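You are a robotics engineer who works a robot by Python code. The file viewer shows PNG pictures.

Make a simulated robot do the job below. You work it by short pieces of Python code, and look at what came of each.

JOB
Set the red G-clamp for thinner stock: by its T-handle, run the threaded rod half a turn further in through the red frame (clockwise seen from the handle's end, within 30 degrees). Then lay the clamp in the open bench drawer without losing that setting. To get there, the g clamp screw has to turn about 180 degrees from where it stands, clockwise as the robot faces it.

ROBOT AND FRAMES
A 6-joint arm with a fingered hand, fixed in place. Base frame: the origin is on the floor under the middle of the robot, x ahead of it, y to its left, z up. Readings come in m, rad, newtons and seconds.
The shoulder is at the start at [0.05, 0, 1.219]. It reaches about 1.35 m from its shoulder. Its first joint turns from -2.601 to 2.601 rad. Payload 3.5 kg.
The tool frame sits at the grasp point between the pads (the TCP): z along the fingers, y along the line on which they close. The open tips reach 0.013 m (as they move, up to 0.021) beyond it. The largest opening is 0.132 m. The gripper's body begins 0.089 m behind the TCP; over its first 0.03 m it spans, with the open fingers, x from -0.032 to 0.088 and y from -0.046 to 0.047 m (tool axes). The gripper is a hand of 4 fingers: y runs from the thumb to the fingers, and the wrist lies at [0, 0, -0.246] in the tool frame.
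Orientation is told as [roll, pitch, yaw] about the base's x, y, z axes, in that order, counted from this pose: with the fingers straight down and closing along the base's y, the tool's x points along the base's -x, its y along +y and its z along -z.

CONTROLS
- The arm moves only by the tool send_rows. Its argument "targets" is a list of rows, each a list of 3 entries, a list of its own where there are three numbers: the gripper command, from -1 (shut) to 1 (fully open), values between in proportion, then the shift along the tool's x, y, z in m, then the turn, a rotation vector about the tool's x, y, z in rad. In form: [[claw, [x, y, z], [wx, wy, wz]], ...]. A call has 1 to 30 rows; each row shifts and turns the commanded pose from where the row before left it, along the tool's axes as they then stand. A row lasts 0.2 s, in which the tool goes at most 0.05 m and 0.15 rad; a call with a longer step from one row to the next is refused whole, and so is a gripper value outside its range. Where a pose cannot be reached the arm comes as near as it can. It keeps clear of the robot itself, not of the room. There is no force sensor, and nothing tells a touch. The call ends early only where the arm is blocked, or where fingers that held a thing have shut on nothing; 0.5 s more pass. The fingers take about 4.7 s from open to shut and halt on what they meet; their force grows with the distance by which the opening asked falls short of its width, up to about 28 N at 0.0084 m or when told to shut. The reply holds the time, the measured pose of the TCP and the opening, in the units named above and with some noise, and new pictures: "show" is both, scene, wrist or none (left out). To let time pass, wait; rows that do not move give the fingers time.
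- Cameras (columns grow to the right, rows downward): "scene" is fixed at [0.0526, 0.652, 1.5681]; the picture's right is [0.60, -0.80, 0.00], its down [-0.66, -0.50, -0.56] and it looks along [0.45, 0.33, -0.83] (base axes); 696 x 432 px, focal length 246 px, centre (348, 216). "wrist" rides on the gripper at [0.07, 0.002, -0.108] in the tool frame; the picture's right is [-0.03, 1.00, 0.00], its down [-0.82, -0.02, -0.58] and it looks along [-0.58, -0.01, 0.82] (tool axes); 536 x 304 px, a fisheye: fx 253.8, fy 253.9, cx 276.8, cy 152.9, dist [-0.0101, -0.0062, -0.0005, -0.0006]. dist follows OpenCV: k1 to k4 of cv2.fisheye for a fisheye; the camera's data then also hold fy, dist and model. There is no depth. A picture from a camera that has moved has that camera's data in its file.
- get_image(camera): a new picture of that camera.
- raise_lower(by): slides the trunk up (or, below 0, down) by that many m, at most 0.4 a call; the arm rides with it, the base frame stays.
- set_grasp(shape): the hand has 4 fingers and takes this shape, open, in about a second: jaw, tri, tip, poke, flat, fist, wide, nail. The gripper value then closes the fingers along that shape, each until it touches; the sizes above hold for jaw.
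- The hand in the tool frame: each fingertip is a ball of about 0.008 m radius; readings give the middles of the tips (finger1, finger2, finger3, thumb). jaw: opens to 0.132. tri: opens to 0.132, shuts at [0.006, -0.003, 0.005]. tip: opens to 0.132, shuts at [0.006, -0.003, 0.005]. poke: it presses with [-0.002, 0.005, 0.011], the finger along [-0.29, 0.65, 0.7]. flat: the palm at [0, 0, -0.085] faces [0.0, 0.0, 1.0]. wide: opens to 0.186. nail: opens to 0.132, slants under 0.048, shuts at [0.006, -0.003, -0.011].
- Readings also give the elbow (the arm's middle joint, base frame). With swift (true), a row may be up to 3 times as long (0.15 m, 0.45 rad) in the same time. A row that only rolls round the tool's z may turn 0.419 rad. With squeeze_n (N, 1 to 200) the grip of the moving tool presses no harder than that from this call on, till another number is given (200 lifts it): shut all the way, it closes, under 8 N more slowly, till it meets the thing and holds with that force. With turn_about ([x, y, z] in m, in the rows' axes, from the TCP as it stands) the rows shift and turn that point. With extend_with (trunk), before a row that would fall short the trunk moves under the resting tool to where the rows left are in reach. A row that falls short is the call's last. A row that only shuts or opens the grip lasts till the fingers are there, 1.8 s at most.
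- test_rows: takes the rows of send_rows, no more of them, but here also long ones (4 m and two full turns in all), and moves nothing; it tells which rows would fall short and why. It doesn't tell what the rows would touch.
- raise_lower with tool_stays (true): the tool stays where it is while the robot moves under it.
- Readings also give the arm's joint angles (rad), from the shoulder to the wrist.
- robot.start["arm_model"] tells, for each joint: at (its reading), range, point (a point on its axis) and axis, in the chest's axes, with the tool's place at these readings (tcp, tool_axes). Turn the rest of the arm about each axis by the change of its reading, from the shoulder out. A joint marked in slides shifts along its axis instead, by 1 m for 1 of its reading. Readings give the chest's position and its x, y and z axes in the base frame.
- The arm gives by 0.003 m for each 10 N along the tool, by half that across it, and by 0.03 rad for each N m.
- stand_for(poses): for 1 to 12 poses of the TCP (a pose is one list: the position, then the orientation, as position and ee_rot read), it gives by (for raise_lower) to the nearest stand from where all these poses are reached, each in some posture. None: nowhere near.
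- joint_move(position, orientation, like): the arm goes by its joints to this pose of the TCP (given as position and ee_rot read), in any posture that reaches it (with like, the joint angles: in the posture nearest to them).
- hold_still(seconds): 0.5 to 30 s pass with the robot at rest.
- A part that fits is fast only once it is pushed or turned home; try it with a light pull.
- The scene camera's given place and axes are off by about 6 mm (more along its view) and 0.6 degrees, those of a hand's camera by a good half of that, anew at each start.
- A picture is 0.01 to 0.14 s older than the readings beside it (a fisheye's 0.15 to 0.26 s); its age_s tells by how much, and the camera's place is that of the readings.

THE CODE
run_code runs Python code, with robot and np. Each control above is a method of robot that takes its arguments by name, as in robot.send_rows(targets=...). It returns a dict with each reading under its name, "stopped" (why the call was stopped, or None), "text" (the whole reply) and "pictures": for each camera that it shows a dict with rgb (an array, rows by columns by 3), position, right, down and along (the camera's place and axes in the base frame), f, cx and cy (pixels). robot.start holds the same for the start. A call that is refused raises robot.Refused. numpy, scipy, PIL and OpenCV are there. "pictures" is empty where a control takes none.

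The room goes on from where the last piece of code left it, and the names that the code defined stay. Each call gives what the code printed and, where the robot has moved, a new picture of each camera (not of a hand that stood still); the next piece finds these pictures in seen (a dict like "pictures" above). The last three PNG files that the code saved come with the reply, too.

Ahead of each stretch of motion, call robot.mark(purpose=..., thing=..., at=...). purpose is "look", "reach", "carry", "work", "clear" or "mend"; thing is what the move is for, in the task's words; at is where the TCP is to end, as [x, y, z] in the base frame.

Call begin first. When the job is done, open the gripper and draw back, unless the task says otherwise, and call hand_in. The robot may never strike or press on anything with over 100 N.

Request:
begin()

```text
The code runs in /workdir/runs/start0.
time_s: 0.0
position: [0.747, 0.2499, 0.9735]
ee_rot: [0.0, 0.0, 0.0]
gripper_width: 0.1319
shape: jaw
fingertips: [[0.0183, 0.0746, 0.0047], [-0.0182, 0.0742, 0.0046], [-0.0178, -0.0738, 0.0048], [0.0181, -0.0748, 0.0051]]
joint angles: [-0.344, 0.0, 0.131, 0.131, 0.0, -1.571, -1.227]
elbow: [0.6534, 0.2143, 1.2195]
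trunk travel left (down, up): [-0.884, 0.086]
chest position: [0.0007, 0.0001, 1.2196]
chest axes: [[1.0, 0.0, 0.0], [0.0, 1.0, 0.0], [0.0, 0.0, 1.0]]
at 0 s; pictures: scene, wrist
```

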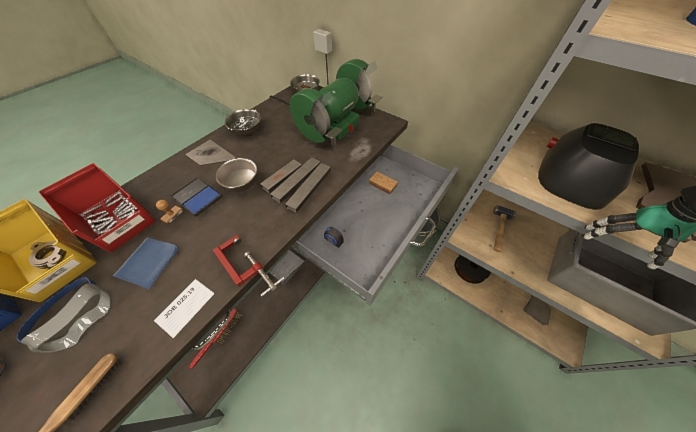

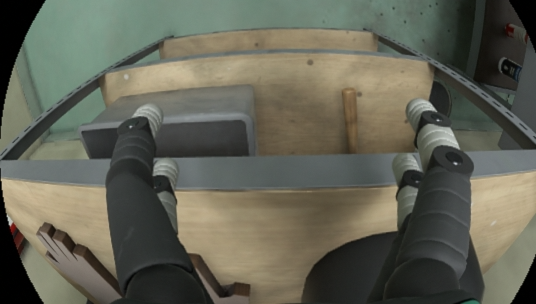

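```python
import json
from PIL import Image
s=robot.start
for k,v in s.items():
    if k!='pictures': print(k,v)
for n,p in s['pictures'].items():
    print(n,{k:v for k,v in p.items() if k!='rgb'})
    Image.fromarray(p['rgb']).save(f'{n}0.png')
im=Image.fromarray(s['pictures']['scene']['rgb'])
im.crop((190,210,320,320)).resize((1170,990),Image.BICUBIC).save('c1.png')
im.resize((1392,864),Image.BICUBIC).save('c2.png')
```

```text
stopped None
text time_s: 0.0
position: [0.747, 0.2499, 0.9735]
ee_rot: [0.0, 0.0, 0.0]
gripper_width: 0.1319
shape: jaw
fingertips: [[0.0183, 0.0746, 0.0047], [-0.0182, 0.0742, 0.0046], [-0.0178, -0.0738, 0.0048], [0.0181, -0.0748, 0.0051]]
joint angles: [-0.344, 0.0, 0.131, 0.131, 0.0, -1.571, -1.227]
elbow: [0.6534, 0.2143, 1.2195]
trunk travel left (down, up): [-0.884, 0.086]
chest position: [0.0007, 0.0001, 1.2196]
chest axes: [[1.0, 0.0, 0.0], [0.0, 1.0, 0.0], [0.0, 0.0, 1.0]]
time_s 0.0
position [0.747, 0.2499, 0.9735]
ee_rot [0.0, 0.0, 0.0]
gripper_width 0.1319
shape jaw
fingertips [[0.0183, 0.0746, 0.0047], [-0.0182, 0.0742, 0.0046], [-0.0178, -0.0738, 0.0048], [0.0181, -0.0748, 0.0051]]
joint angles [-0.344, 0.0, 0.131, 0.131, 0.0, -1.571, -1.227]
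elbow [0.6534, 0.2143, 1.2195]
trunk travel left (down, up) [-0.884, 0.086]
chest position [0.0007, 0.0001, 1.2196]
chest axes [[1.0, 0.0, 0.0], [0.0, 1.0, 0.0], [0.0, 0.0, 1.0]]
arm_model {'at': [-0.34348, 0.00017, 0.1302, 0.1302, 0.0, -1.5708, -1.22732], 'range': [[-2.56563, 2.56563], [0.0, 0.0], [0.0, 0.31416], [0.0, 0.31416], [-2.86234, 2.86234], [-2.00713, 2.00713], [-3.00197, 3.00197]], 'point': [[0.05, 0.0, -0.11], [0.05, 0.0, 0.0], [0.5115, 0.165, 0.0], [0.6529, 0.2156, 0.0], [0.6529, 0.2156, 0.0], [0.7471, 0.2493, 0.0], [0.7471, 0.2492, -0.065]], 'axis': [[0.0, 0.0, -1.0], [0.0, 0.0, 0.0], [0.9416, 0.3367, 0.0], [0.9416, 0.3367, 0.0], [0.9416, 0.3367, 0.0], [0.3367, -0.9416, 0.0001], [0.0, -0.0001, -1.0]], 'slides': [False, False, True, True, False, False, False], 'tcp': [0.7471, 0.2492, -0.2463], 'tool_axes': [[-1.0, 0.0, 0.0], [0.0, 1.0, -0.0001], [0.0, -0.0001, -1.0]]}
scene {'position': array([0.0526, 0.652 , 1.5681]), 'right': array([ 0.5984, -0.8012,  0.    ]), 'down': array([-0.6648, -0.4965, -0.5581]), 'along': array([ 0.4471,  0.334 , -0.8298]), 'f': 246.3, 'cx': 348.0, 'cy': 216.0, 'age_s': 0.112}
wrist {'position': array([0.6774, 0.2509, 1.0793]), 'right': array([ 2.500e-02,  9.997e-01, -8.000e-04]), 'down': array([ 0.8159, -0.0199,  0.578 ]), 'along': array([ 0.5777, -0.0151, -0.8161]), 'f': 253.8, 'cx': 276.8, 'cy': 152.9, 'fy': 253.9, 'dist': array([-0.0101, -0.0062, -0.0005, -0.0006]), 'model': 'fisheye', 'age_s': 0.237}
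at 0 s; pictures: wrist0.png, c1.png, c2.png
```

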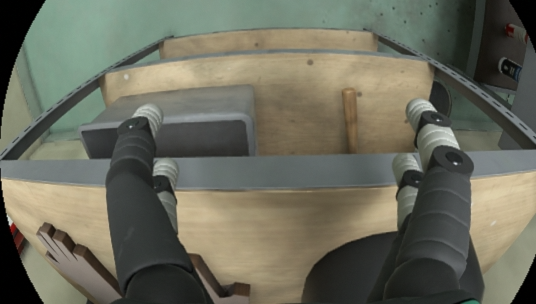

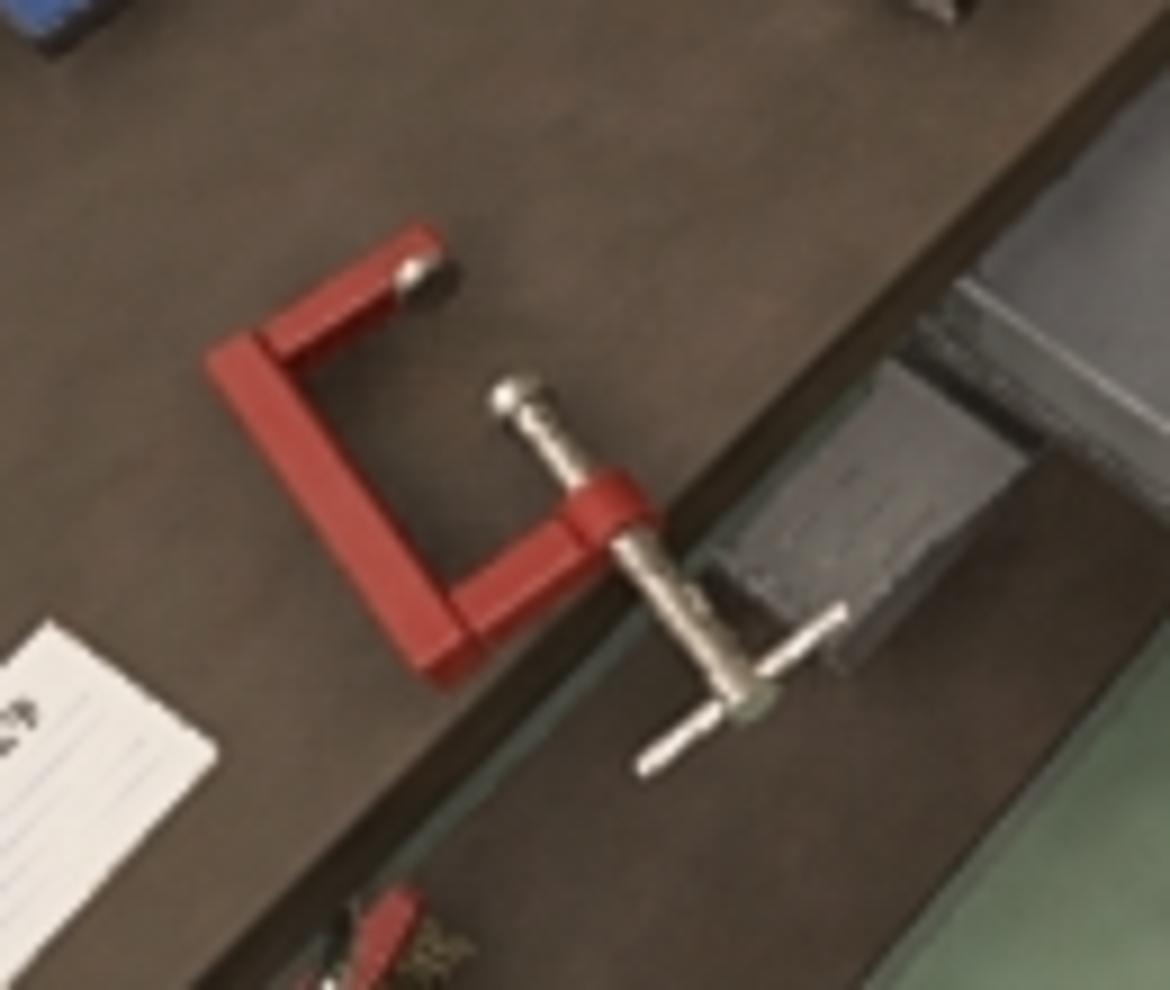

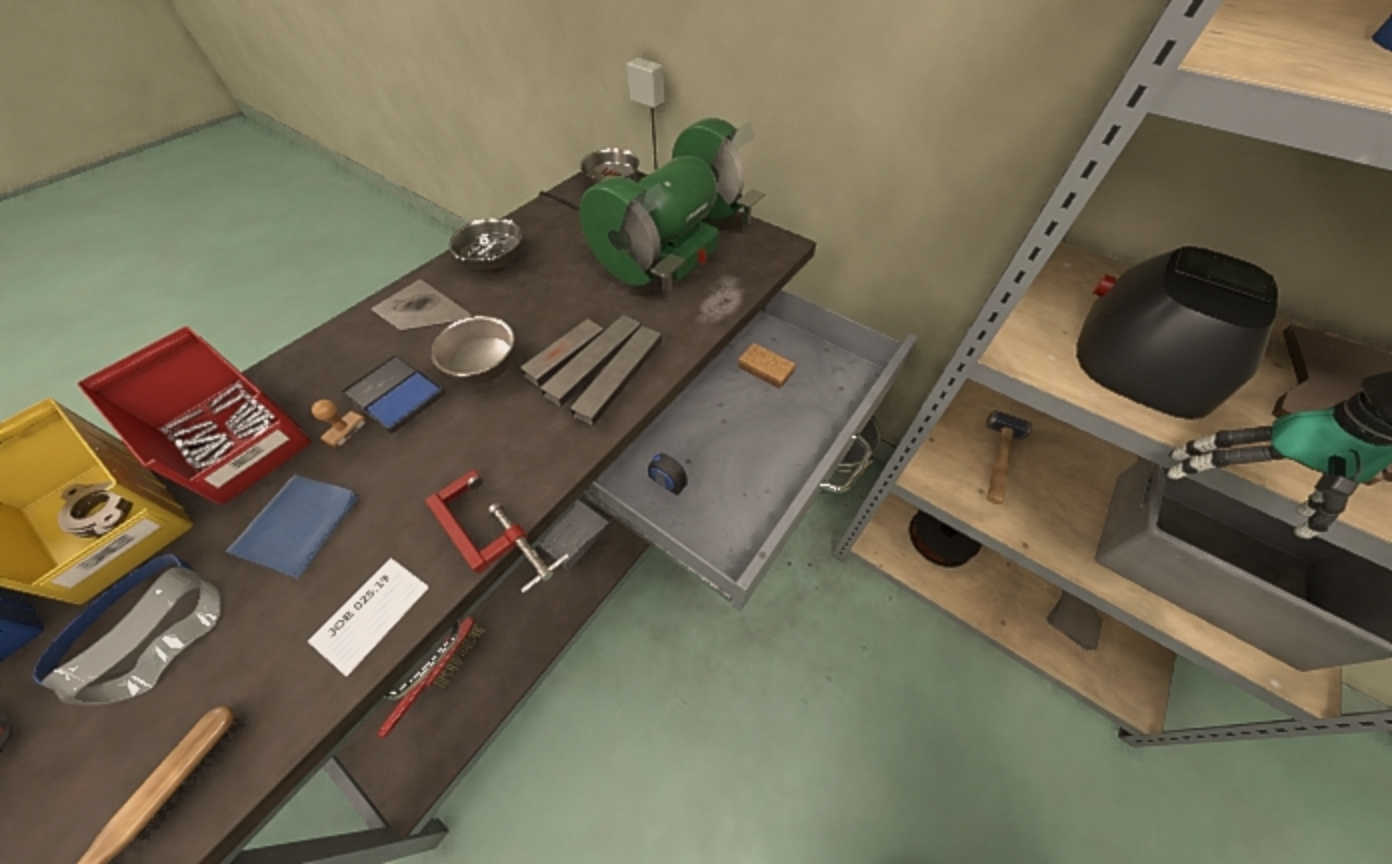

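```python
import cv2
from scipy.spatial.transform import Rotation as Rot
S=s['pictures']['scene']
def ray(p,u,v):
    if p.get('model')=='fisheye':
        K=np.array([[p['f'],0,p['cx']],[0,p['fy'],p['cy']],[0,0,1.]])
        xd=(u-p['cx'])/p['f']; yd=(v-p['cy'])/p['fy']; td=np.hypot(xd,yd); t=td
        k=p['dist']
        for _ in range(20):
            t=td/(1+k[0]*t**2+k[1]*t**4+k[2]*t**6+k[3]*t**8)
        d=np.array([xd/td*np.sin(t),yd/td*np.sin(t),np.cos(t)])
    else:
        d=np.array([(u-p['cx'])/p['f'],(v-p['cy'])/p['f'],1.])
    d=d[0]*np.array(p['right'])+d[1]*np.array(p['down'])+d[2]*np.array(p['along'])
    return d/np.linalg.norm(d)
def onz(p,u,v,z):
    d=ray(p,u,v); o=np.array(p['position']); return o+d*(z-o[2])/d[2]
def onax(p,u,v,ax,c):
    d=ray(p,u,v); o=np.array(p['position']); return o+d*(c-o[ax])/d[ax]
def proj(p,X):
    d=np.array(X)-np.array(p['position']); c=np.array([d@p['right'],d@p['down'],d@p['along']])
    if p.get('model')=='fisheye':
        r=np.hypot(c[0],c[1]); t=np.arctan2(r,c[2]); k=p['dist']
        td=t*(1+k[0]*t**2+k[1]*t**4+k[2]*t**6+k[3]*t**8)
        return np.array([p['cx']+p['f']*td*c[0]/r,p['cy']+p['fy']*td*c[1]/r])
    return np.array([p['cx']+p['f']*c[0]/c[2],p['cy']+p['f']*c[1]/c[2]])
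np.set_printoptions(precision=4,suppress=True)
def avg(cam,n=8):
    ps=[robot.get_image(camera=cam)['pictures'][cam] for _ in range(n)]
    p=dict(ps[-1]); p['rgb']=np.mean([q['rgb'].astype(float) for q in ps],0).round().astype(np.uint8)
    for k in ('position','right','down','along'): p[k]=np.mean([q[k] for q in ps],0)
    return p
def crop(p,box,sc,name,gain=1.0,pts=None):
    from PIL import ImageDraw
    a=np.clip(255*(p['rgb']/255.)**(1/gain),0,255).astype(np.uint8)
    im=Image.fromarray(a).crop(box).resize(((box[2]-box[0])*sc,(box[3]-box[1])*sc),Image.BICUBIC)
    d=ImageDraw.Draw(im)
    st=10 if sc>=5 else 50 if sc<3 else 20
    for u in range((box[0]//st+1)*st,box[2],st):
        x=(u-box[0]+.5)*sc; d.line([x,0,x,8],fill='yellow'); d.text((x+2,8),str(u),fill='yellow')
    for v in range((box[1]//st+1)*st,box[3],st):
        y=(v-box[1]+.5)*sc; d.line([0,y,8,y],fill='yellow'); d.text((10,y-5),str(v),fill='yellow')
    if pts is not None:
        for X in pts:
            u,v=proj(p,X) if len(X)==3 else X
            x=(u-box[0]+.5)*sc;y=(v-box[1]+.5)*sc; d.ellipse([x-2,y-2,x+2,y+2],fill='cyan')
    im.save(name)
S0=avg('scene',8)
print(robot.get_image(camera='scene')['text'])
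crop(S0,(90,330,260,432),7,'c1.png',1.5)
crop(S0,(270,120,480,320),5,'c2.png',1.3)
crop(S0,(200,225,300,305),12,'c3.png',1.1)
for z in (0.75,0.8,0.85,0.9,0.95):
    print(z,[onz(S0,*q,z)[:2] for q in [(407,122),(292,243),(103,431),(271,288),(236,239)]])
print(onz(S0,419,277,0),onz(S0,562,370,0),onz(S0,221,421,0))
```

```text
taken
0.75 [array([1.1723, 1.0918]), array([0.2713, 1.076 ]), array([-0.3999,  1.0853]), array([0.1067, 1.014 ]), array([0.1573, 1.2568])]
0.8 [array([1.1038, 1.0649]), array([0.2579, 1.0501]), array([-0.3723,  1.0588]), array([0.1034, 0.9919]), array([0.1509, 1.2198])]
0.85 [array([1.0354, 1.038 ]), array([0.2446, 1.0241]), array([-0.3446,  1.0324]), array([0.1001, 0.9697]), array([0.1445, 1.1829])]
0.9 [array([0.967 , 1.0111]), array([0.2312, 0.9982]), array([-0.3169,  1.0059]), array([0.0968, 0.9476]), array([0.1381, 1.1459])]
0.95 [array([0.8985, 0.9843]), array([0.2178, 0.9723]), array([-0.2893,  0.9794]), array([0.0935, 0.9255]), array([0.1317, 1.1089])]
[0.7896 0.6197 0.    ] [ 0.7861 -0.2427  0.    ] [-0.4499  1.0565  0.    ]
at 0 s; pictures: c1.png, c2.png, c3.png
```

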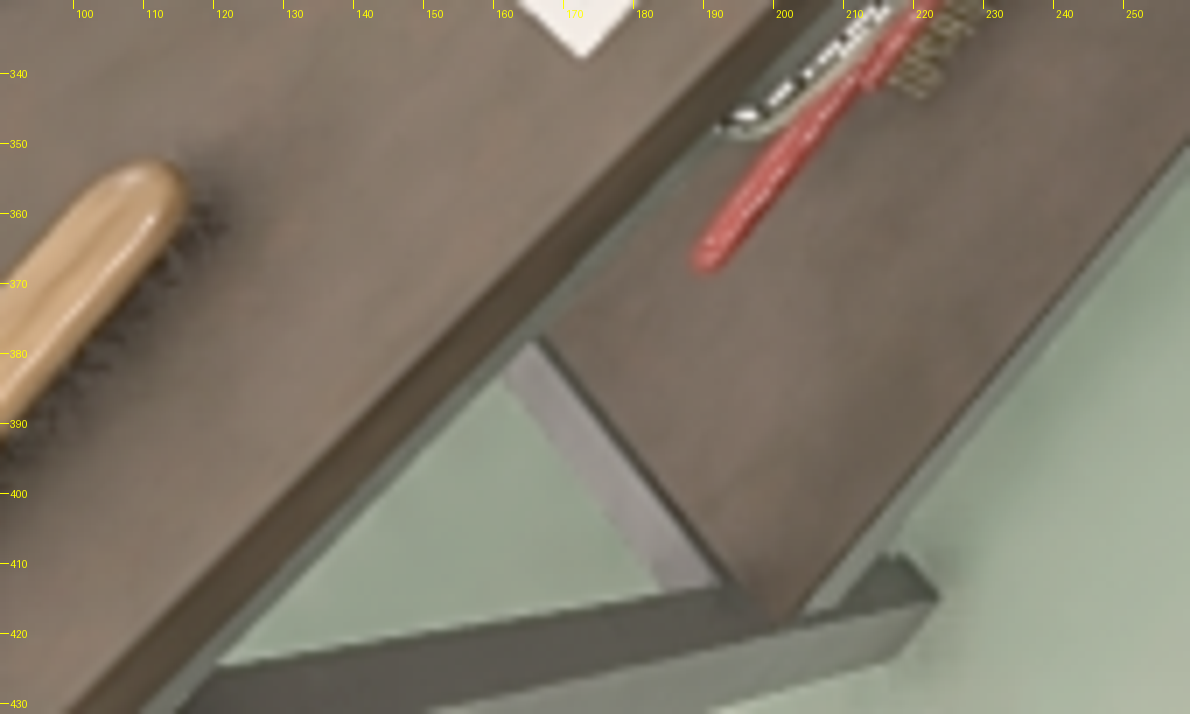

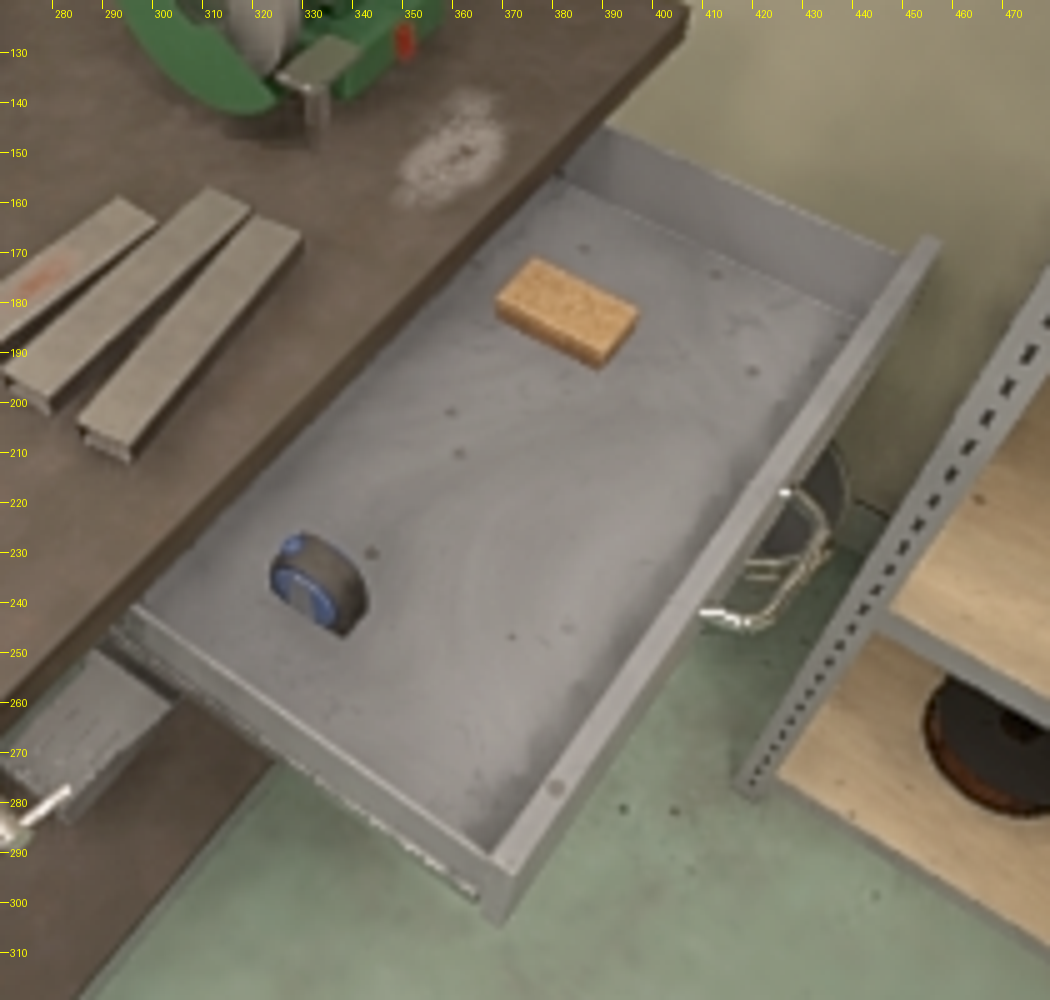

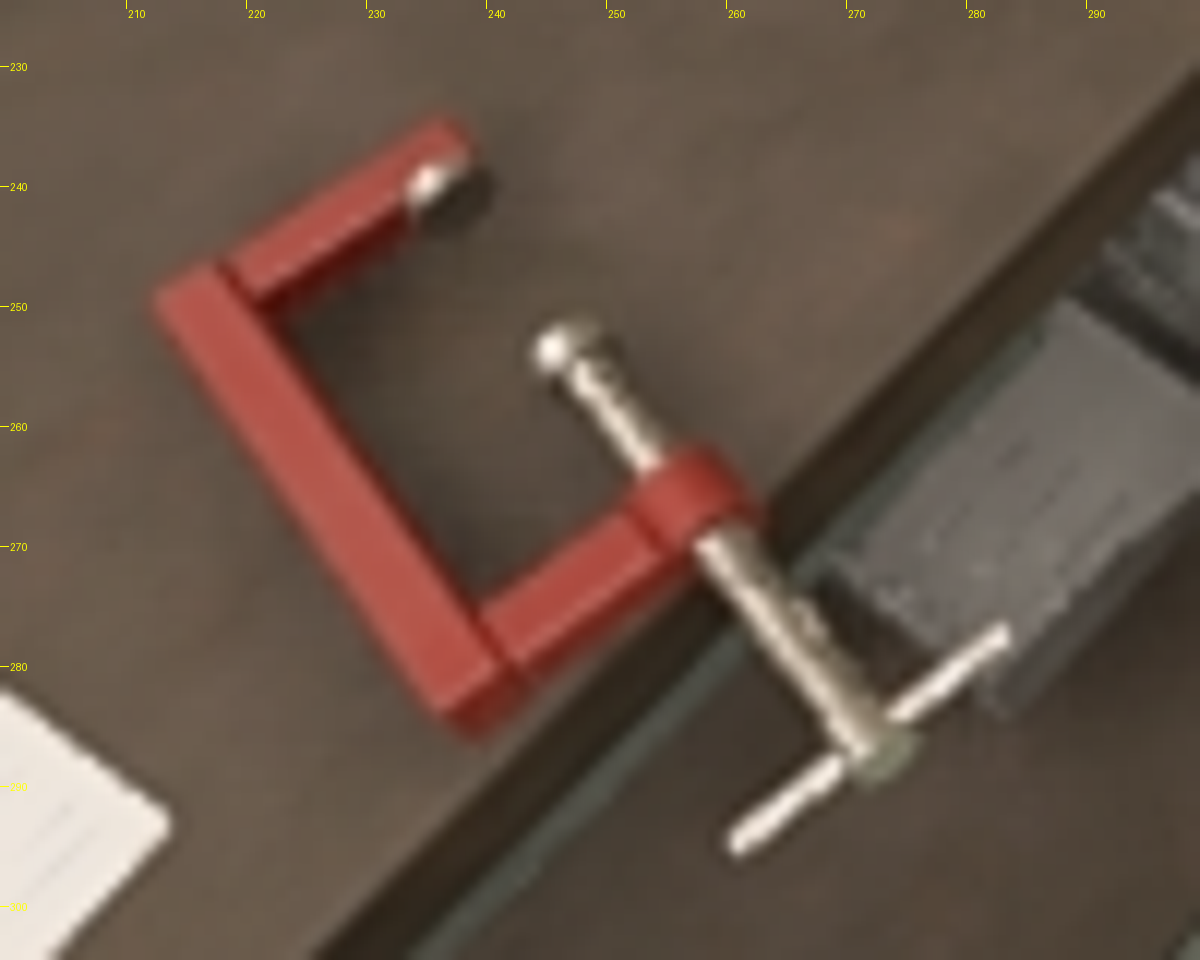

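```python
print([onz(S0,*q,0) for q in [(223.3,414.5),(217,423.5),(218,408.5)]])
def topview(p,z,x0,x1,y0,y1,res,name,gain=1.0):
    from PIL import ImageDraw
    xs=np.arange(x0,x1,res); ys=np.arange(y1,y0,-res)
    X,Y=np.meshgrid(xs,ys); D=np.stack([X,Y,np.full_like(X,z)],-1)-p['position']
    c=np.stack([D@p['right'],D@p['down'],D@p['along']],-1)
    if p.get('model')=='fisheye':
        r=np.hypot(c[...,0],c[...,1]); t=np.arctan2(r,c[...,2]); k=p['dist']
        td=t*(1+k[0]*t**2+k[1]*t**4+k[2]*t**6+k[3]*t**8)
        U=p['cx']+p['f']*td*c[...,0]/r; V=p['cy']+p['fy']*td*c[...,1]/r
    else:
        U=p['cx']+p['f']*c[...,0]/c[...,2]; V=p['cy']+p['f']*c[...,1]/c[...,2]
    a=np.clip(255*(p['rgb']/255.)**(1/gain),0,255).astype(np.uint8)
    im=Image.fromarray(cv2.remap(a,U.astype(np.float32),V.astype(np.float32),cv2.INTER_CUBIC))
    d=ImageDraw.Draw(im); st=0.02 if res<0.0005 else 0.1
    for x in np.arange(np.ceil(x0/st)*st,x1,st): d.line([(x-x0)/res,0,(x-x0)/res,10],fill='yellow'); d.text(((x-x0)/res+2,10),f'{x:.2f}',fill='yellow')
    for y in np.arange(np.ceil(y0/st)*st,y1,st): d.line([0,(y1-y)/res,10,(y1-y)/res],fill='yellow'); d.text((12,(y1-y)/res-5),f'{y:.2f}',fill='yellow')
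    im.save(name)
topview(S0,0.87,-0.05,0.25,0.9,1.2,0.0003,'c1.png')
topview(S0,0.85,-0.4,1.1,0.5,1.6,0.0012,'c2.png',1.2)
for q in [(260.7,294.7),(283,277.3),(272,286),(272.8,287),(247,254),(257,266),(237,240.5)]:
    print(q,onz(S0,*q,0.862))
# shelf
for q in [(470,183),(540,213),(640,257),(575,52),(590,33),(445,243),(470,190)]:
    print(q,onax(S0,*q,0,0.788))
```

```text
[array([-0.4274,  1.068 ,  0.    ]), array([-0.4676,  1.0644,  0.    ]), array([-0.4284,  1.1089,  0.    ])]
(260.7, 294.7) [0.0684 0.9737 0.862 ]
(283, 277.3) [0.1428 0.9595 0.862 ]
(272, 286) [0.1051 0.9664 0.862 ]
(272.8, 287) [0.1045 0.9624 0.862 ]
(247, 254) [0.129  1.1037 0.862 ]
(257, 266) [0.1208 1.0482 0.862 ]
(237, 240.5) [0.1414 1.167  0.862 ]
(470, 183) [0.788  0.6552 0.9012]
(540, 213) [0.788  0.425  0.9114]
(640, 257) [0.788  0.1608 0.9193]
(575, 52) [0.788  0.6143 1.3343]
(590, 33) [0.788  0.6114 1.3684]
(445, 243) [0.788  0.6086 0.4938]
(470, 190) [0.788  0.6426 0.8714]
at 0 s; pictures: c1.png, c2.png
```

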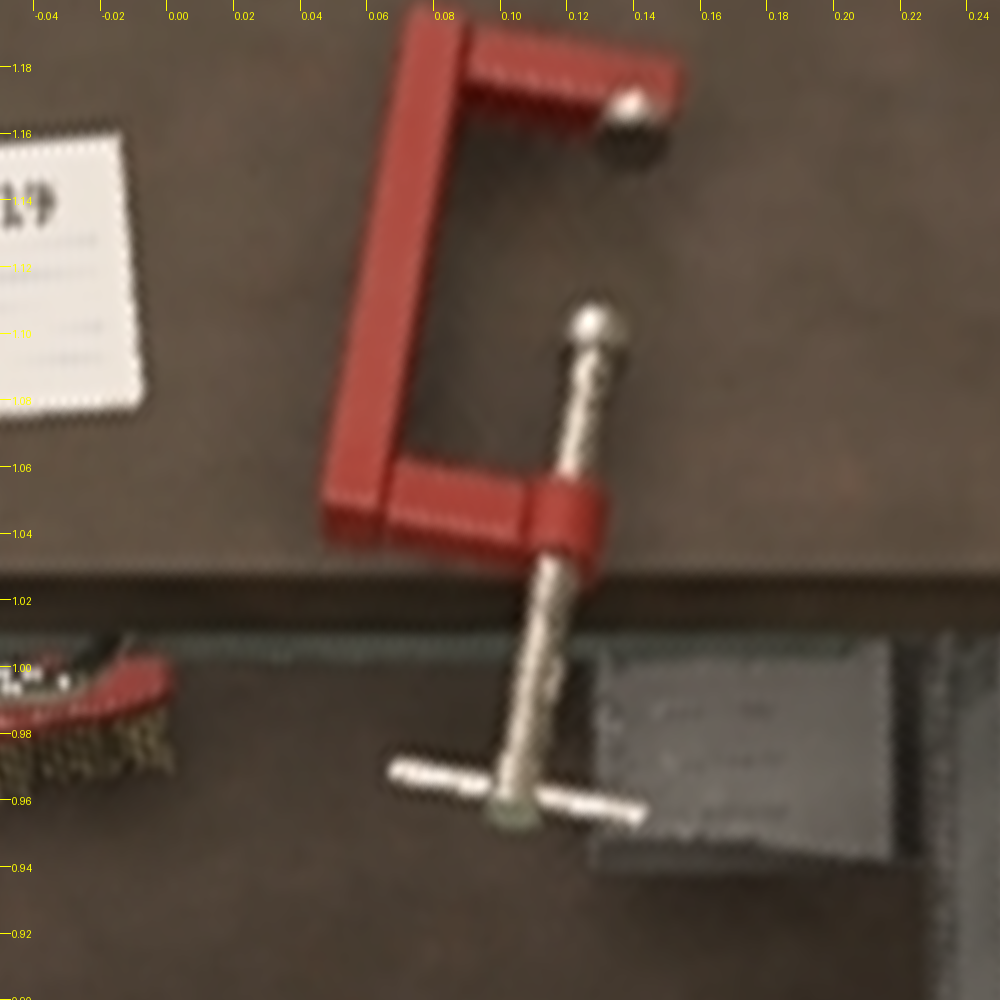

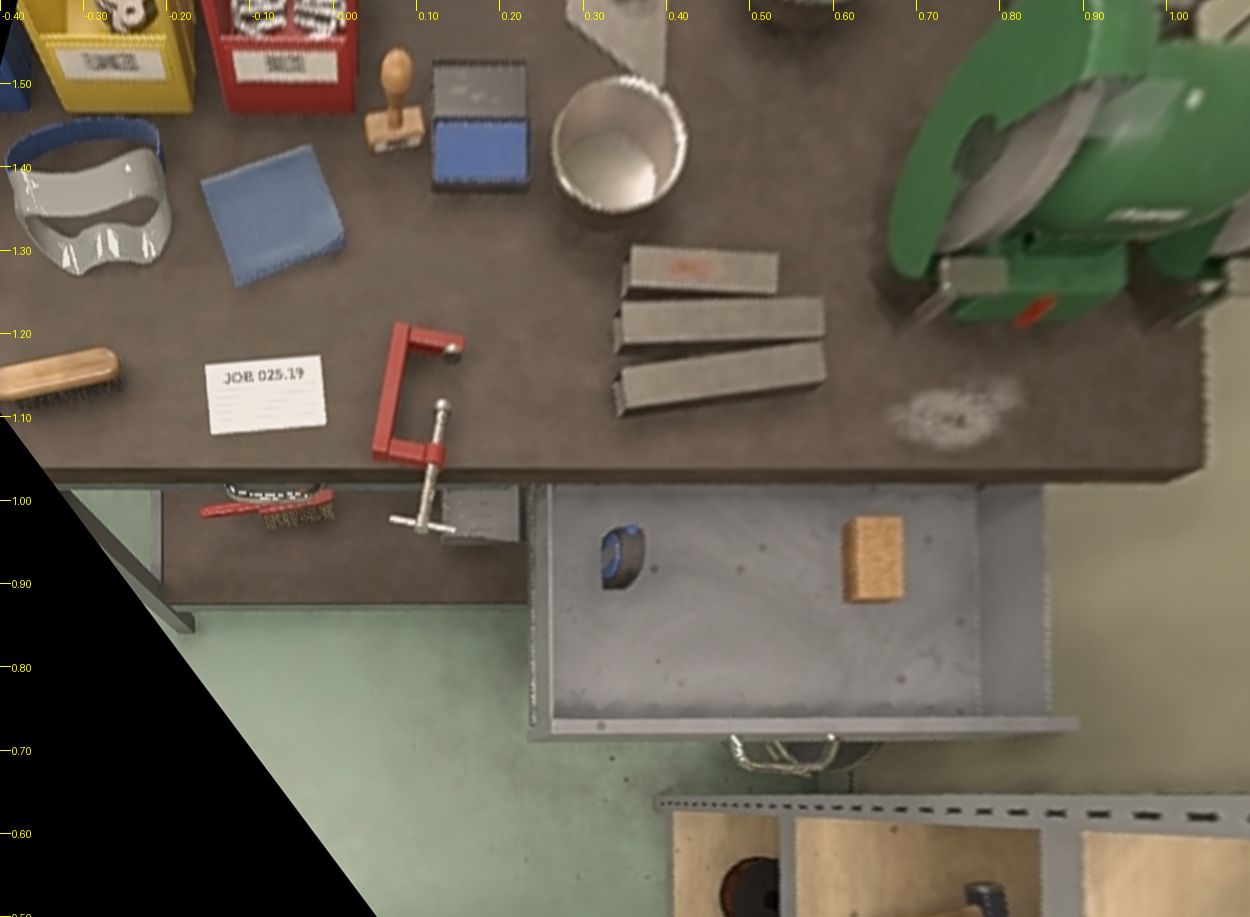

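```python
R0=np.diag([-1.,1,-1])
def R_of(e): return Rot.from_euler('xyz',e).as_matrix()@R0
def e_of(R): return Rot.from_matrix(R@R0.T).as_euler('xyz')
AM=s['arm_model']
def fk(q,chest):
    T=np.eye(4)
    for i in range(7):
        d=q[i]-AM['at'][i]; ax=np.array(AM['axis'][i]); pt=np.array(AM['point'][i]); M=np.eye(4)
        if np.linalg.norm(ax)==0: continue
        ax=ax/np.linalg.norm(ax)
        if AM['slides'][i]: M[:3,3]=ax*d
        else:
            M[:3,:3]=Rot.from_rotvec(ax*d).as_matrix(); M[:3,3]=pt-M[:3,:3]@pt
        T=T@M
    return T[:3,:3]@AM['tcp']+T[:3,3]+chest, T[:3,:3]@np.array(AM['tool_axes']).T
print(fk(s['joint angles'],np.array(s['chest position'])))
for rows in ([[1,[0,0,0.04],[0,0,0]]],[[1,[0,0,0.2],[0,0,0]]],[[1,[0.3,0.3,0],[0,0,0]]],[[1,[0.6,0.5,0],[1.2,0,0]]]):
    print(robot.test_rows(targets=rows)['text']); print()
def Raxis(yaw,roll=0,pitch=0):
    # tool z along screw axis (yaw from +y toward +x), pitch down, roll about z; roll 0: tool x left, y up
    z=np.array([np.sin(yaw)*np.cos(pitch),np.cos(yaw)*np.cos(pitch),-np.sin(pitch)]); x=np.array([-np.cos(yaw),np.sin(yaw),0]); y=np.cross(z,x)
    return np.stack([x,y,z],1)@Rot.from_rotvec([0,0,roll]).as_matrix()
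yaw=np.radians(10.2)
print(robot.stand_for(poses=[[0.105,0.966,0.862]+list(e_of(Raxis(yaw)))])['text'])
```

```text
(array([0.7491, 0.2502, 0.9733]), array([[-1.    , -0.0002, -0.0002],
       [-0.0002,  1.    , -0.0002],
       [ 0.0002, -0.0002, -1.    ]]))
would fall short: row 1 (row 1: the arm can't take that pose from this posture; short by 0.039 m and 0.0 rad; no clear posture reaches the last pose from here; with extend_with the robot looks for a place from which the rows are in reach)
fingertips at the last pose, as now bent (base frame): [[0.729, 0.323, 0.928], [0.765, 0.323, 0.928], [0.765, 0.175, 0.928], [0.729, 0.175, 0.928]]

would fall short: row 1 (row 1: the arm can't take that pose from this posture; short by 0.199 m and 0.0 rad; the last pose is in reach with the trunk moved by -0.2 m; with extend_with the robot looks for a place from which the rows are in reach)
fingertips at the last pose, as now bent (base frame): [[0.729, 0.323, 0.768], [0.765, 0.323, 0.768], [0.765, 0.175, 0.768], [0.729, 0.175, 0.768]]

every row is in reach
fingertips at the last pose, as now bent (base frame): [[0.429, 0.623, 0.968], [0.465, 0.623, 0.968], [0.465, 0.475, 0.968], [0.429, 0.475, 0.968]]

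would fall short: row 1 (row 1: the arm can't take that pose from this posture; short by 0.683 m and 1.047 rad; no clear posture reaches the last pose from here; with extend_with the robot looks for a place from which the rows are in reach)
fingertips at the last pose, as now bent (base frame): [[0.129, 0.771, 0.902], [0.165, 0.771, 0.902], [0.165, 0.718, 1.04], [0.129, 0.718, 1.04]]

by: None
at 0 s; pictures: scene, wrist
```

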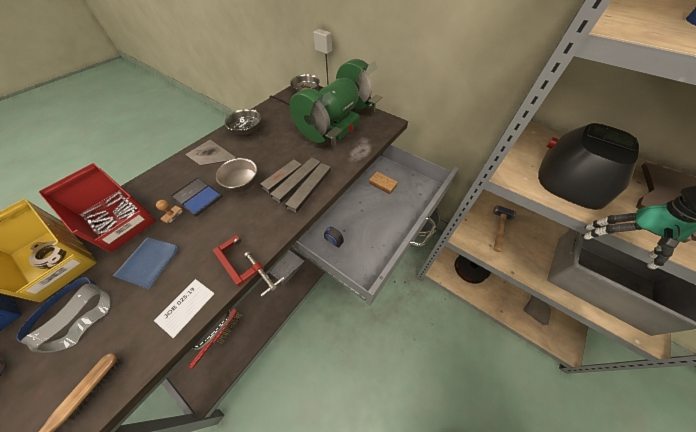

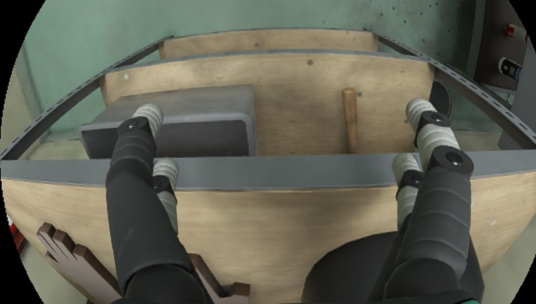

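```python
def mkrows(P0,Rs0,poses,grip):
    rows=[];P,R=np.array(P0),Rs0
    g=np.broadcast_to(grip,(len(poses),))
    for (P1,R1),c in zip(poses,g):
        rows.append([float(c),(R.T@(P1-P)).tolist(),Rot.from_matrix(R.T@R1).as_rotvec().tolist()]); P,R=P1,R1
    return rows
def stats(rows): return len(rows),max(np.linalg.norm(r[1]) for r in rows),max(np.linalg.norm(r[2]) for r in rows)
L=0.2463
def fk2(h,r,j5,j6,j7,zc):
    Rh=Rot.from_rotvec([0,0,h]).as_matrix()
    R=Rh@Rot.from_rotvec([j5,0,0]).as_matrix()@Rot.from_rotvec([0,-j6,0]).as_matrix()@Rot.from_rotvec([j7,0,0]).as_matrix()@np.array([[0,0,1.],[1,0,0],[0,1,0]])
    return np.array([0.05,0,zc])+Rh[:,0]*r+R[:,2]*L,R
def ease(n,k=3):
    w=np.ones(n)
    for i in range(min(k,n//2)): w[i]=w[-1-i]=(i+1)/(k+1)
    return np.cumsum(w)/w.sum()
sm=lambda t:(lambda u:u*u*(3-2*u))(np.clip(t,0,1))
zc=1.2195
qa=np.array([0.34348,0.7403,0,-np.pi/2,-1.22732])
Pa,Ra=fk2(*qa,zc); print(Pa,Ra)
a=Raxis(yaw)[:,2]; Ppre=np.array([0.09,0.88,zc]); W=Ppre-L*a
h=np.arctan2(W[1],W[0]-0.05); r=np.hypot(W[1],W[0]-0.05)
qb=np.array([h,r,np.pi/2,h-(np.pi/2-yaw),-np.pi/2]); print(qb,fk2(*qb,zc),Raxis(yaw))
poses=[]
for t in ease(29,2):
    q=qa+(qb-qa)*t; q[2]=np.pi/2*np.sin(np.pi/2*min(1,t/0.8)); poses.append(fk2(*q,zc))
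rows=mkrows(Pa,Ra,poses,np.linspace(1,-0.1,29)); print(stats(rows))
for P,R in poses[::2]: print(P,'max x of hand',max((P+R@np.array([x,y,z]))[0] for x in(-.035,.088) for y in (-.082,.082) for z in (-.14,.013)).round(3))
print(robot.test_rows(targets=rows+[[0,[0,0,0],[0,0,3.1]]])['text'])
print(robot.stand_for(poses=[[0.105,0.966,0.8195]+list(e_of(Raxis(yaw)))])['text'])
```

```text
[0.7471 0.2493 0.9732] [[-1. -0.  0.]
 [-0.  1.  0.]
 [-0.  0. -1.]]
[ 1.5765  0.6376  1.5708  0.1837 -1.5708] (array([0.09  , 0.88  , 1.2195]), array([[-0.9842, -0.    ,  0.1771],
       [ 0.1771, -0.    ,  0.9842],
       [ 0.    ,  1.    ,  0.    ]])) [[-0.9842  0.      0.1771]
 [ 0.1771  0.      0.9842]
 [ 0.      1.      0.    ]]
(29, np.float64(0.06291258595026576), np.float64(0.13856374529209667))
[0.7437 0.2701 0.9734] max x of hand 0.78
[0.7202 0.3721 0.9816] max x of hand 0.764
[0.6797 0.4856 1.0052] max x of hand 0.729
[0.63   0.5841 1.0401] max x of hand 0.684
[0.576  0.665  1.0805] max x of hand 0.634
[0.5214 0.7289 1.1209] max x of hand 0.579
[0.4681 0.7779 1.1566] max x of hand 0.521
[0.4165 0.815  1.1845] max x of hand 0.462
[0.3662 0.843  1.2035] max x of hand 0.408
[0.3161 0.8636 1.2144] max x of hand 0.356
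[0.2657 0.8778 1.2188] max x of hand 0.308
[0.215  0.8859 1.2195] max x of hand 0.256
[0.1645 0.888  1.2195] max x of hand 0.204
[0.1146 0.8841 1.2195] max x of hand 0.152
[0.09   0.88   1.2195] max x of hand 0.127
every row is in reach
fingertips at the last pose, as now bent (base frame): [[0.112, 0.881, 1.146], [0.076, 0.887, 1.144], [0.07, 0.888, 1.292], [0.105, 0.882, 1.294]]
by: -0.4
at 0 s; pictures: scene, wrist
```

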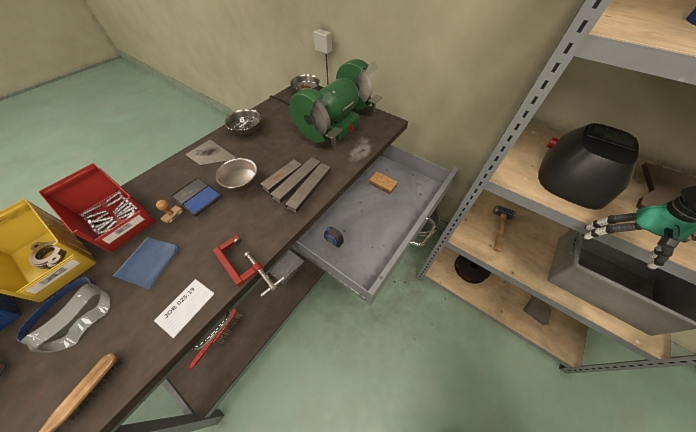

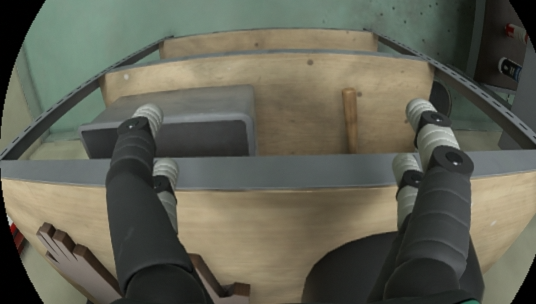

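```python
def sample(f,n,k=2,wr=1/3.):
    ts=np.linspace(0,1,401); ps=[f(t) for t in ts]
    d=[max(np.linalg.norm(b[0]-a[0]),wr*Rot.from_matrix(a[1].T@b[1]).magnitude()) for a,b in zip(ps,ps[1:])]
    c=np.r_[0,np.cumsum(d)]; c/=c[-1]
    return [f(np.interp(e,c,ts)) for e in ease(n,k)]
def f(t):
    q=qa+(qb-qa)*t; q[2]=np.pi/2*np.sin(np.pi/2*min(1,t/0.8)); return fk2(*q,zc)
poses=sample(f,28)
rows=mkrows(Pa,Ra,poses,np.linspace(1,0.1,28)); print(stats(rows))
t=robot.test_rows(targets=rows+[[0,[0,0,0],[0,0,3.1]]])['text']; print(t)
if t.startswith('every'):
    robot.mark(purpose='reach',thing='T-handle of the red G-clamp',at=[0.105,0.966,0.862])
    r=robot.send_rows(targets=rows); print(r['text'])
    W1=avg('wrist',6); crop(W1,(0,0,536,304),2,'c1.png',1.2)
    q=r['joint angles']
    if r['stopped'] is None and np.linalg.norm(np.array(r['position'])-Ppre)<0.01 and q[6]<-1:
        r=robot.raise_lower(by=-0.29); print(r['text'])
        W2=avg('wrist',6); crop(W2,(0,0,536,304),2,'c2.png',1.2)
```

```text
(28, np.float64(0.04074469404330203), np.float64(0.09071268970215099))
would fall short: row 26 (row 26: the arm can't take that pose from this posture; short by 0.031 m and 0.035 rad; another posture of the arm reaches the last pose; with extend_with the robot looks for a place from which the rows are in reach)
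fingertips at the last pose, as now bent (base frame): [[0.112, 0.881, 1.146], [0.076, 0.888, 1.145], [0.07, 0.889, 1.292], [0.106, 0.882, 1.294]]
at 0 s; pictures: scene, wrist
```

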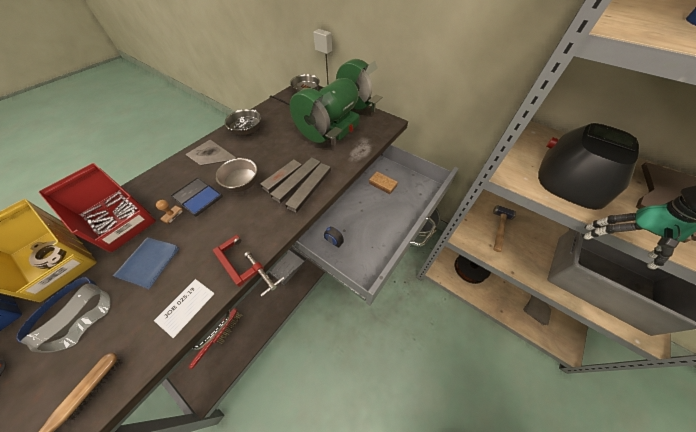

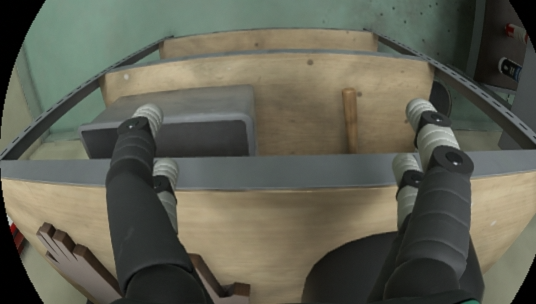

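```python
qb=np.array([qb[0],qb[1],-np.pi/2,-abs(qb[3]),-np.pi/2])
def f(t):
    q=qa+(qb-qa)*t; return fk2(*q,zc)
poses=sample(f,30)
rows=mkrows(Pa,Ra,poses,np.linspace(1,0.1,30)); print(stats(rows))
mx=[max((P+R@np.array([x,y,z]))[0] for x in(-.035,.088) for y in (-.082,.082) for z in (-.14,.013)).round(3) for P,R in poses]; print(np.array(mx))
print(poses[-1])
t=robot.test_rows(targets=rows)['text']; print(t)
if t.startswith('every') and max(mx)<0.783 and stats(rows)[2]<0.15:
    robot.mark(purpose='reach',thing='T-handle of the red G-clamp',at=[0.105,0.966,0.862])
    r=robot.send_rows(targets=rows); print(r['text'])
    W1=avg('wrist',6); crop(W1,(0,0,536,304),2,'c1.png',1.2)
    q=r['joint angles']
    if r['stopped'] is None and np.linalg.norm(np.array(r['position'])-Ppre)<0.01 and q[6]<-1:
        r=robot.raise_lower(by=-0.29); print(r['text'])
        W2=avg('wrist',6); crop(W2,(0,0,536,304),2,'c2.png',1.2)
```

```text
(30, np.float64(0.04060427262725681), np.float64(0.12182604456796677))
[0.785 0.791 0.798 0.803 0.805 0.805 0.802 0.795 0.785 0.77  0.752 0.73
 0.705 0.678 0.654 0.635 0.612 0.587 0.559 0.529 0.497 0.463 0.427 0.389
 0.35  0.309 0.267 0.223 0.194 0.179]
(array([0.09  , 0.88  , 1.2195]), array([[ 0.9842, -0.    ,  0.1771],
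       [-0.1771,  0.    ,  0.9842],
       [-0.    , -1.    , -0.    ]]))
every row is in reach
fingertips at the last pose, as now bent (base frame): [[0.109, 0.881, 1.145], [0.073, 0.888, 1.145], [0.073, 0.888, 1.293], [0.108, 0.881, 1.293]]
at 0 s; pictures: scene, wrist
```

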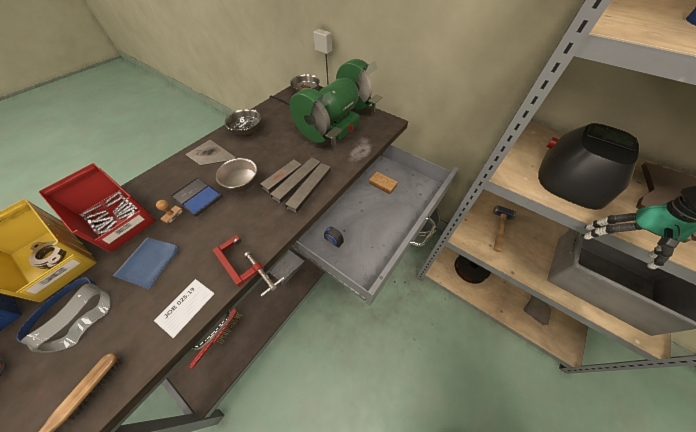

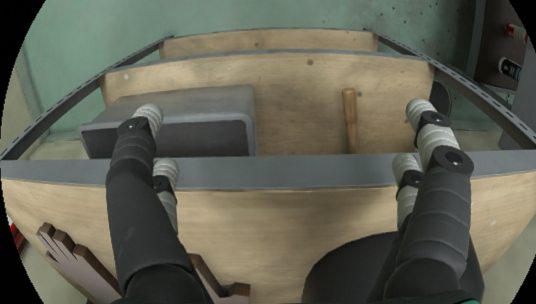

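```python
def f(t):
    q=qa+(qb-qa)*t
    u=0.25*t+0.75*sm(t)
    q[2:]=(qa+(qb-qa)*u)[2:]
    q[1]=qa[1]+(qb[1]-qa[1])*(1-(1-t)**2)
    return fk2(*q,zc)
poses=sample(f,30)
rows=mkrows(Pa,Ra,poses,np.linspace(1,0.1,30)); print(stats(rows))
mx=[max((P+R@np.array([x,y,z]))[0] for x in(-.035,.088) for y in (-.082,.082) for z in (-.14,.013)).round(3) for P,R in poses]; print(np.array(mx))
t=robot.test_rows(targets=rows)['text']; print(t)
if t.startswith('every') and max(mx)<0.783 and stats(rows)[2]<0.15:
    robot.mark(purpose='reach',thing='T-handle of the red G-clamp',at=[0.105,0.966,0.862])
    r=robot.send_rows(targets=rows); print(r['text'])
    W1=avg('wrist',6); crop(W1,(0,0,536,304),2,'c1.png',1.2)
    q=r['joint angles']
    if r['stopped'] is None and np.linalg.norm(np.array(r['position'])-Ppre)<0.01 and q[6]<-1:
        r=robot.raise_lower(by=-0.29); print(r['text'])
        W2=avg('wrist',6); crop(W2,(0,0,536,304),2,'c2.png',1.2)
```

```text
(30, np.float64(0.041465511154106946), np.float64(0.12441128878264598))
[0.778 0.77  0.761 0.758 0.756 0.755 0.754 0.751 0.746 0.738 0.726 0.712
 0.693 0.67  0.653 0.636 0.616 0.592 0.565 0.534 0.501 0.466 0.428 0.389
 0.348 0.307 0.264 0.222 0.193 0.179]
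every row is in reach
fingertips at the last pose, as now bent (base frame): [[0.109, 0.882, 1.145], [0.073, 0.888, 1.145], [0.073, 0.888, 1.293], [0.109, 0.882, 1.293]]
time_s: 6.4
position: [0.0892, 0.8801, 1.2196]
ee_rot: [-1.568, 0.004, 2.961]
gripper_width: 0.0718
shape: jaw
fingertips: [[0.0178, 0.044, 0.0055], [-0.0186, 0.0436, 0.0041], [-0.0175, -0.0443, 0.0053], [0.0182, -0.0444, 0.0053]]
joint angles: [-1.58, 0.0, 0.079, 0.079, -1.557, -0.188, -1.588]
elbow: [0.0473, 0.5379, 1.2198]
joints allow a turn about the tool's z of: [4.538, -1.396]
trunk travel left (down, up): [-0.884, 0.086]
chest position: [0.0006, 0.0002, 1.2201]
chest axes: [[1.0, 0.0, 0.0001], [0.0, 1.0, -0.0001], [-0.0001, 0.0001, 1.0]]
time_s: 10.1
position: [0.0896, 0.8798, 0.9296]
ee_rot: [-1.572, 0.003, 2.962]
gripper_width: 0.072
shape: jaw
fingertips: [[0.0178, 0.044, 0.0055], [-0.0186, 0.0436, 0.0041], [-0.0175, -0.0443, 0.0053], [0.0182, -0.0444, 0.0053]]
joint angles: [-1.578, 0.0, 0.079, 0.079, -1.574, -0.187, -1.571]
elbow: [0.0453, 0.5359, 0.9255]
trunk travel left (down, up): [-0.594, 0.376]
chest position: [-0.0005, -0.0002, 0.9294]
chest axes: [[1.0, 0.0, 0.0], [0.0, 1.0, 0.0001], [0.0, -0.0001, 1.0]]
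at 10 s; pictures: scene, wrist, c1.png, c2.png
```

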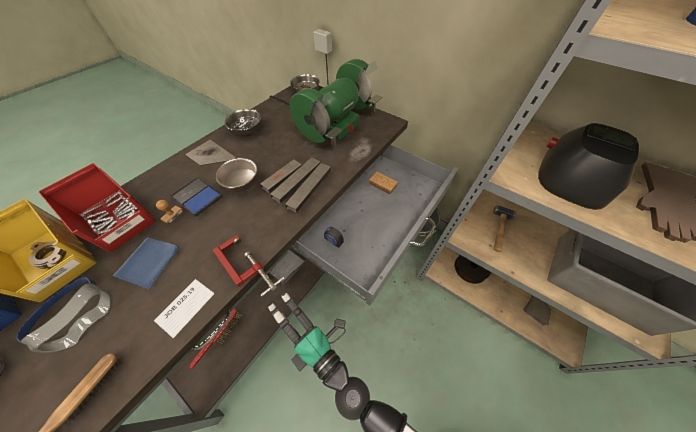

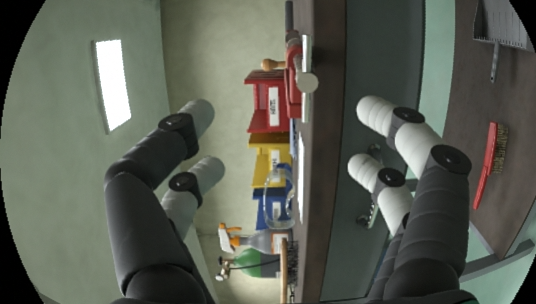

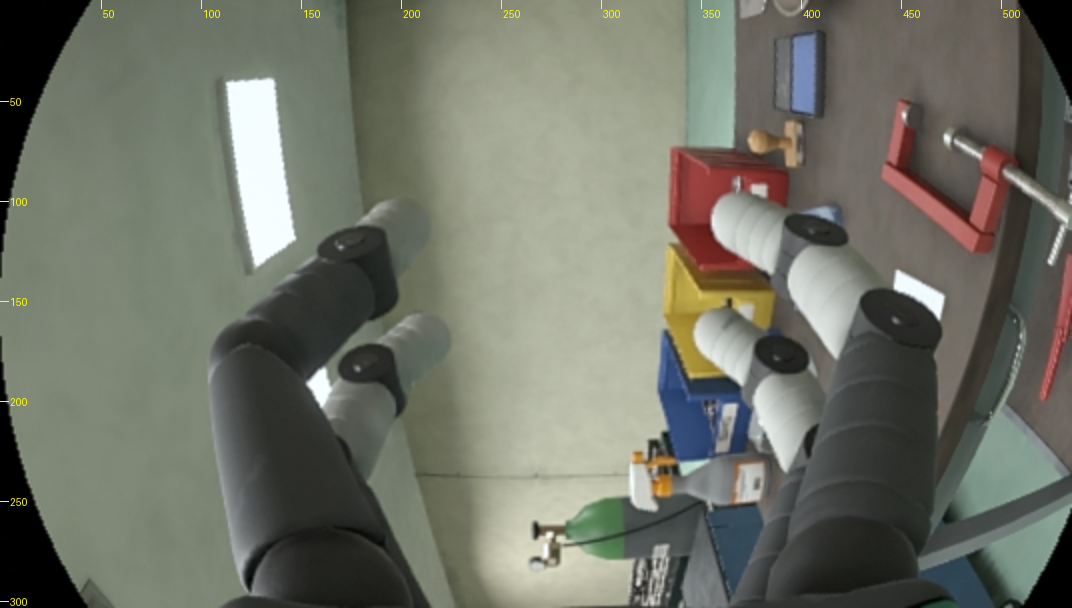

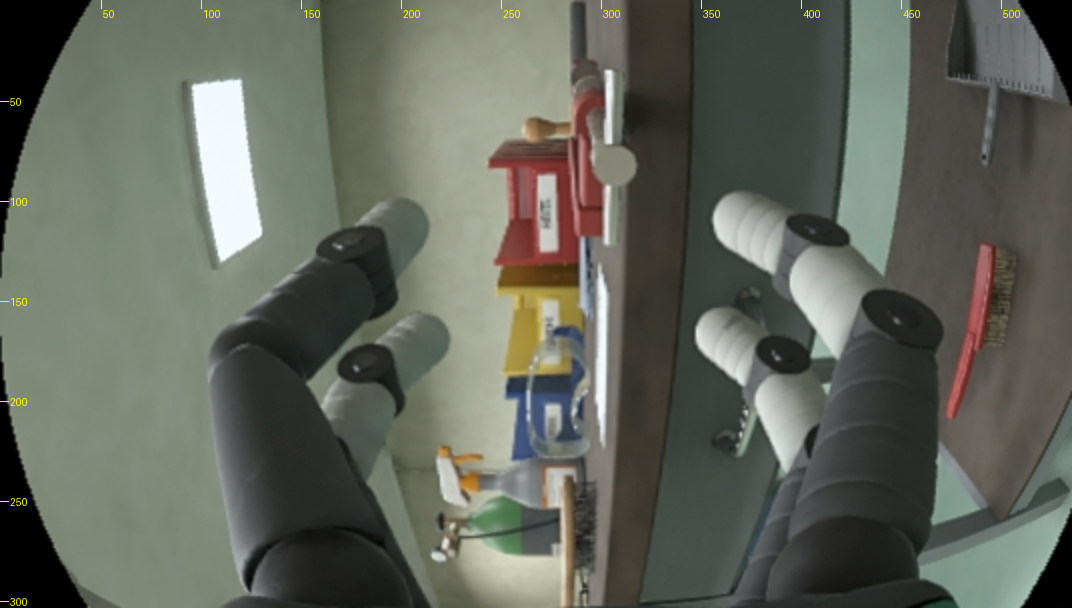

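```python
crop(W2,(265,20,345,135),9,'c1.png',1.2)
crop(W1,(425,35,536,145),9,'c2.png',1.2)
S1=avg('scene',8); crop(S1,(235,260,335,350),10,'c3.png',1.1)
def tri(obs):
    A=np.zeros((3,3));b=np.zeros(3)
    for p,uv in obs:
        d=ray(p,*uv);M=np.eye(3)-np.outer(d,d);A+=M;b+=M@p['position']
    X=np.linalg.solve(A,b); return X,[ (proj(p,X)-uv).round(1) for p,uv in obs]
print(tri([(S0,(272.8,287)),(W2,(307.5,81.5))]))
print(tri([(S0,(260.5,294.9)),(W2,(304,121)),(W1,(525,130))]))
print(tri([(S0,(283.3,277)),(W2,(305,34))]))
print({k:v for k,v in W2.items() if k!='rgb'})
```

```text
(array([0.1051, 0.9445, 0.9046]), [array([ 0.8, -1.3]), array([0.8, 5.1])])
(array([0.0711, 0.9558, 0.9054]), [array([ 0.7, -1.7]), array([1. , 4.5]), array([0. , 0.7])])
(array([0.1408, 0.9398, 0.9073]), [array([ 0.7, -0.8]), array([0.5, 3.7])])
{'position': array([0.1378, 0.7616, 0.9263]), 'right': array([-0.0199,  0.0034, -0.9998]), 'down': array([-0.9057, -0.4238,  0.0166]), 'along': array([-0.4236,  0.9058,  0.0115]), 'f': 253.8, 'cx': 276.8, 'cy': 152.9, 'fy': 253.9, 'dist': array([-0.0101, -0.0062, -0.0005, -0.0006]), 'model': 'fisheye', 'age_s': 0.229}
at 10 s; pictures: c1.png, c2.png, c3.png
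```

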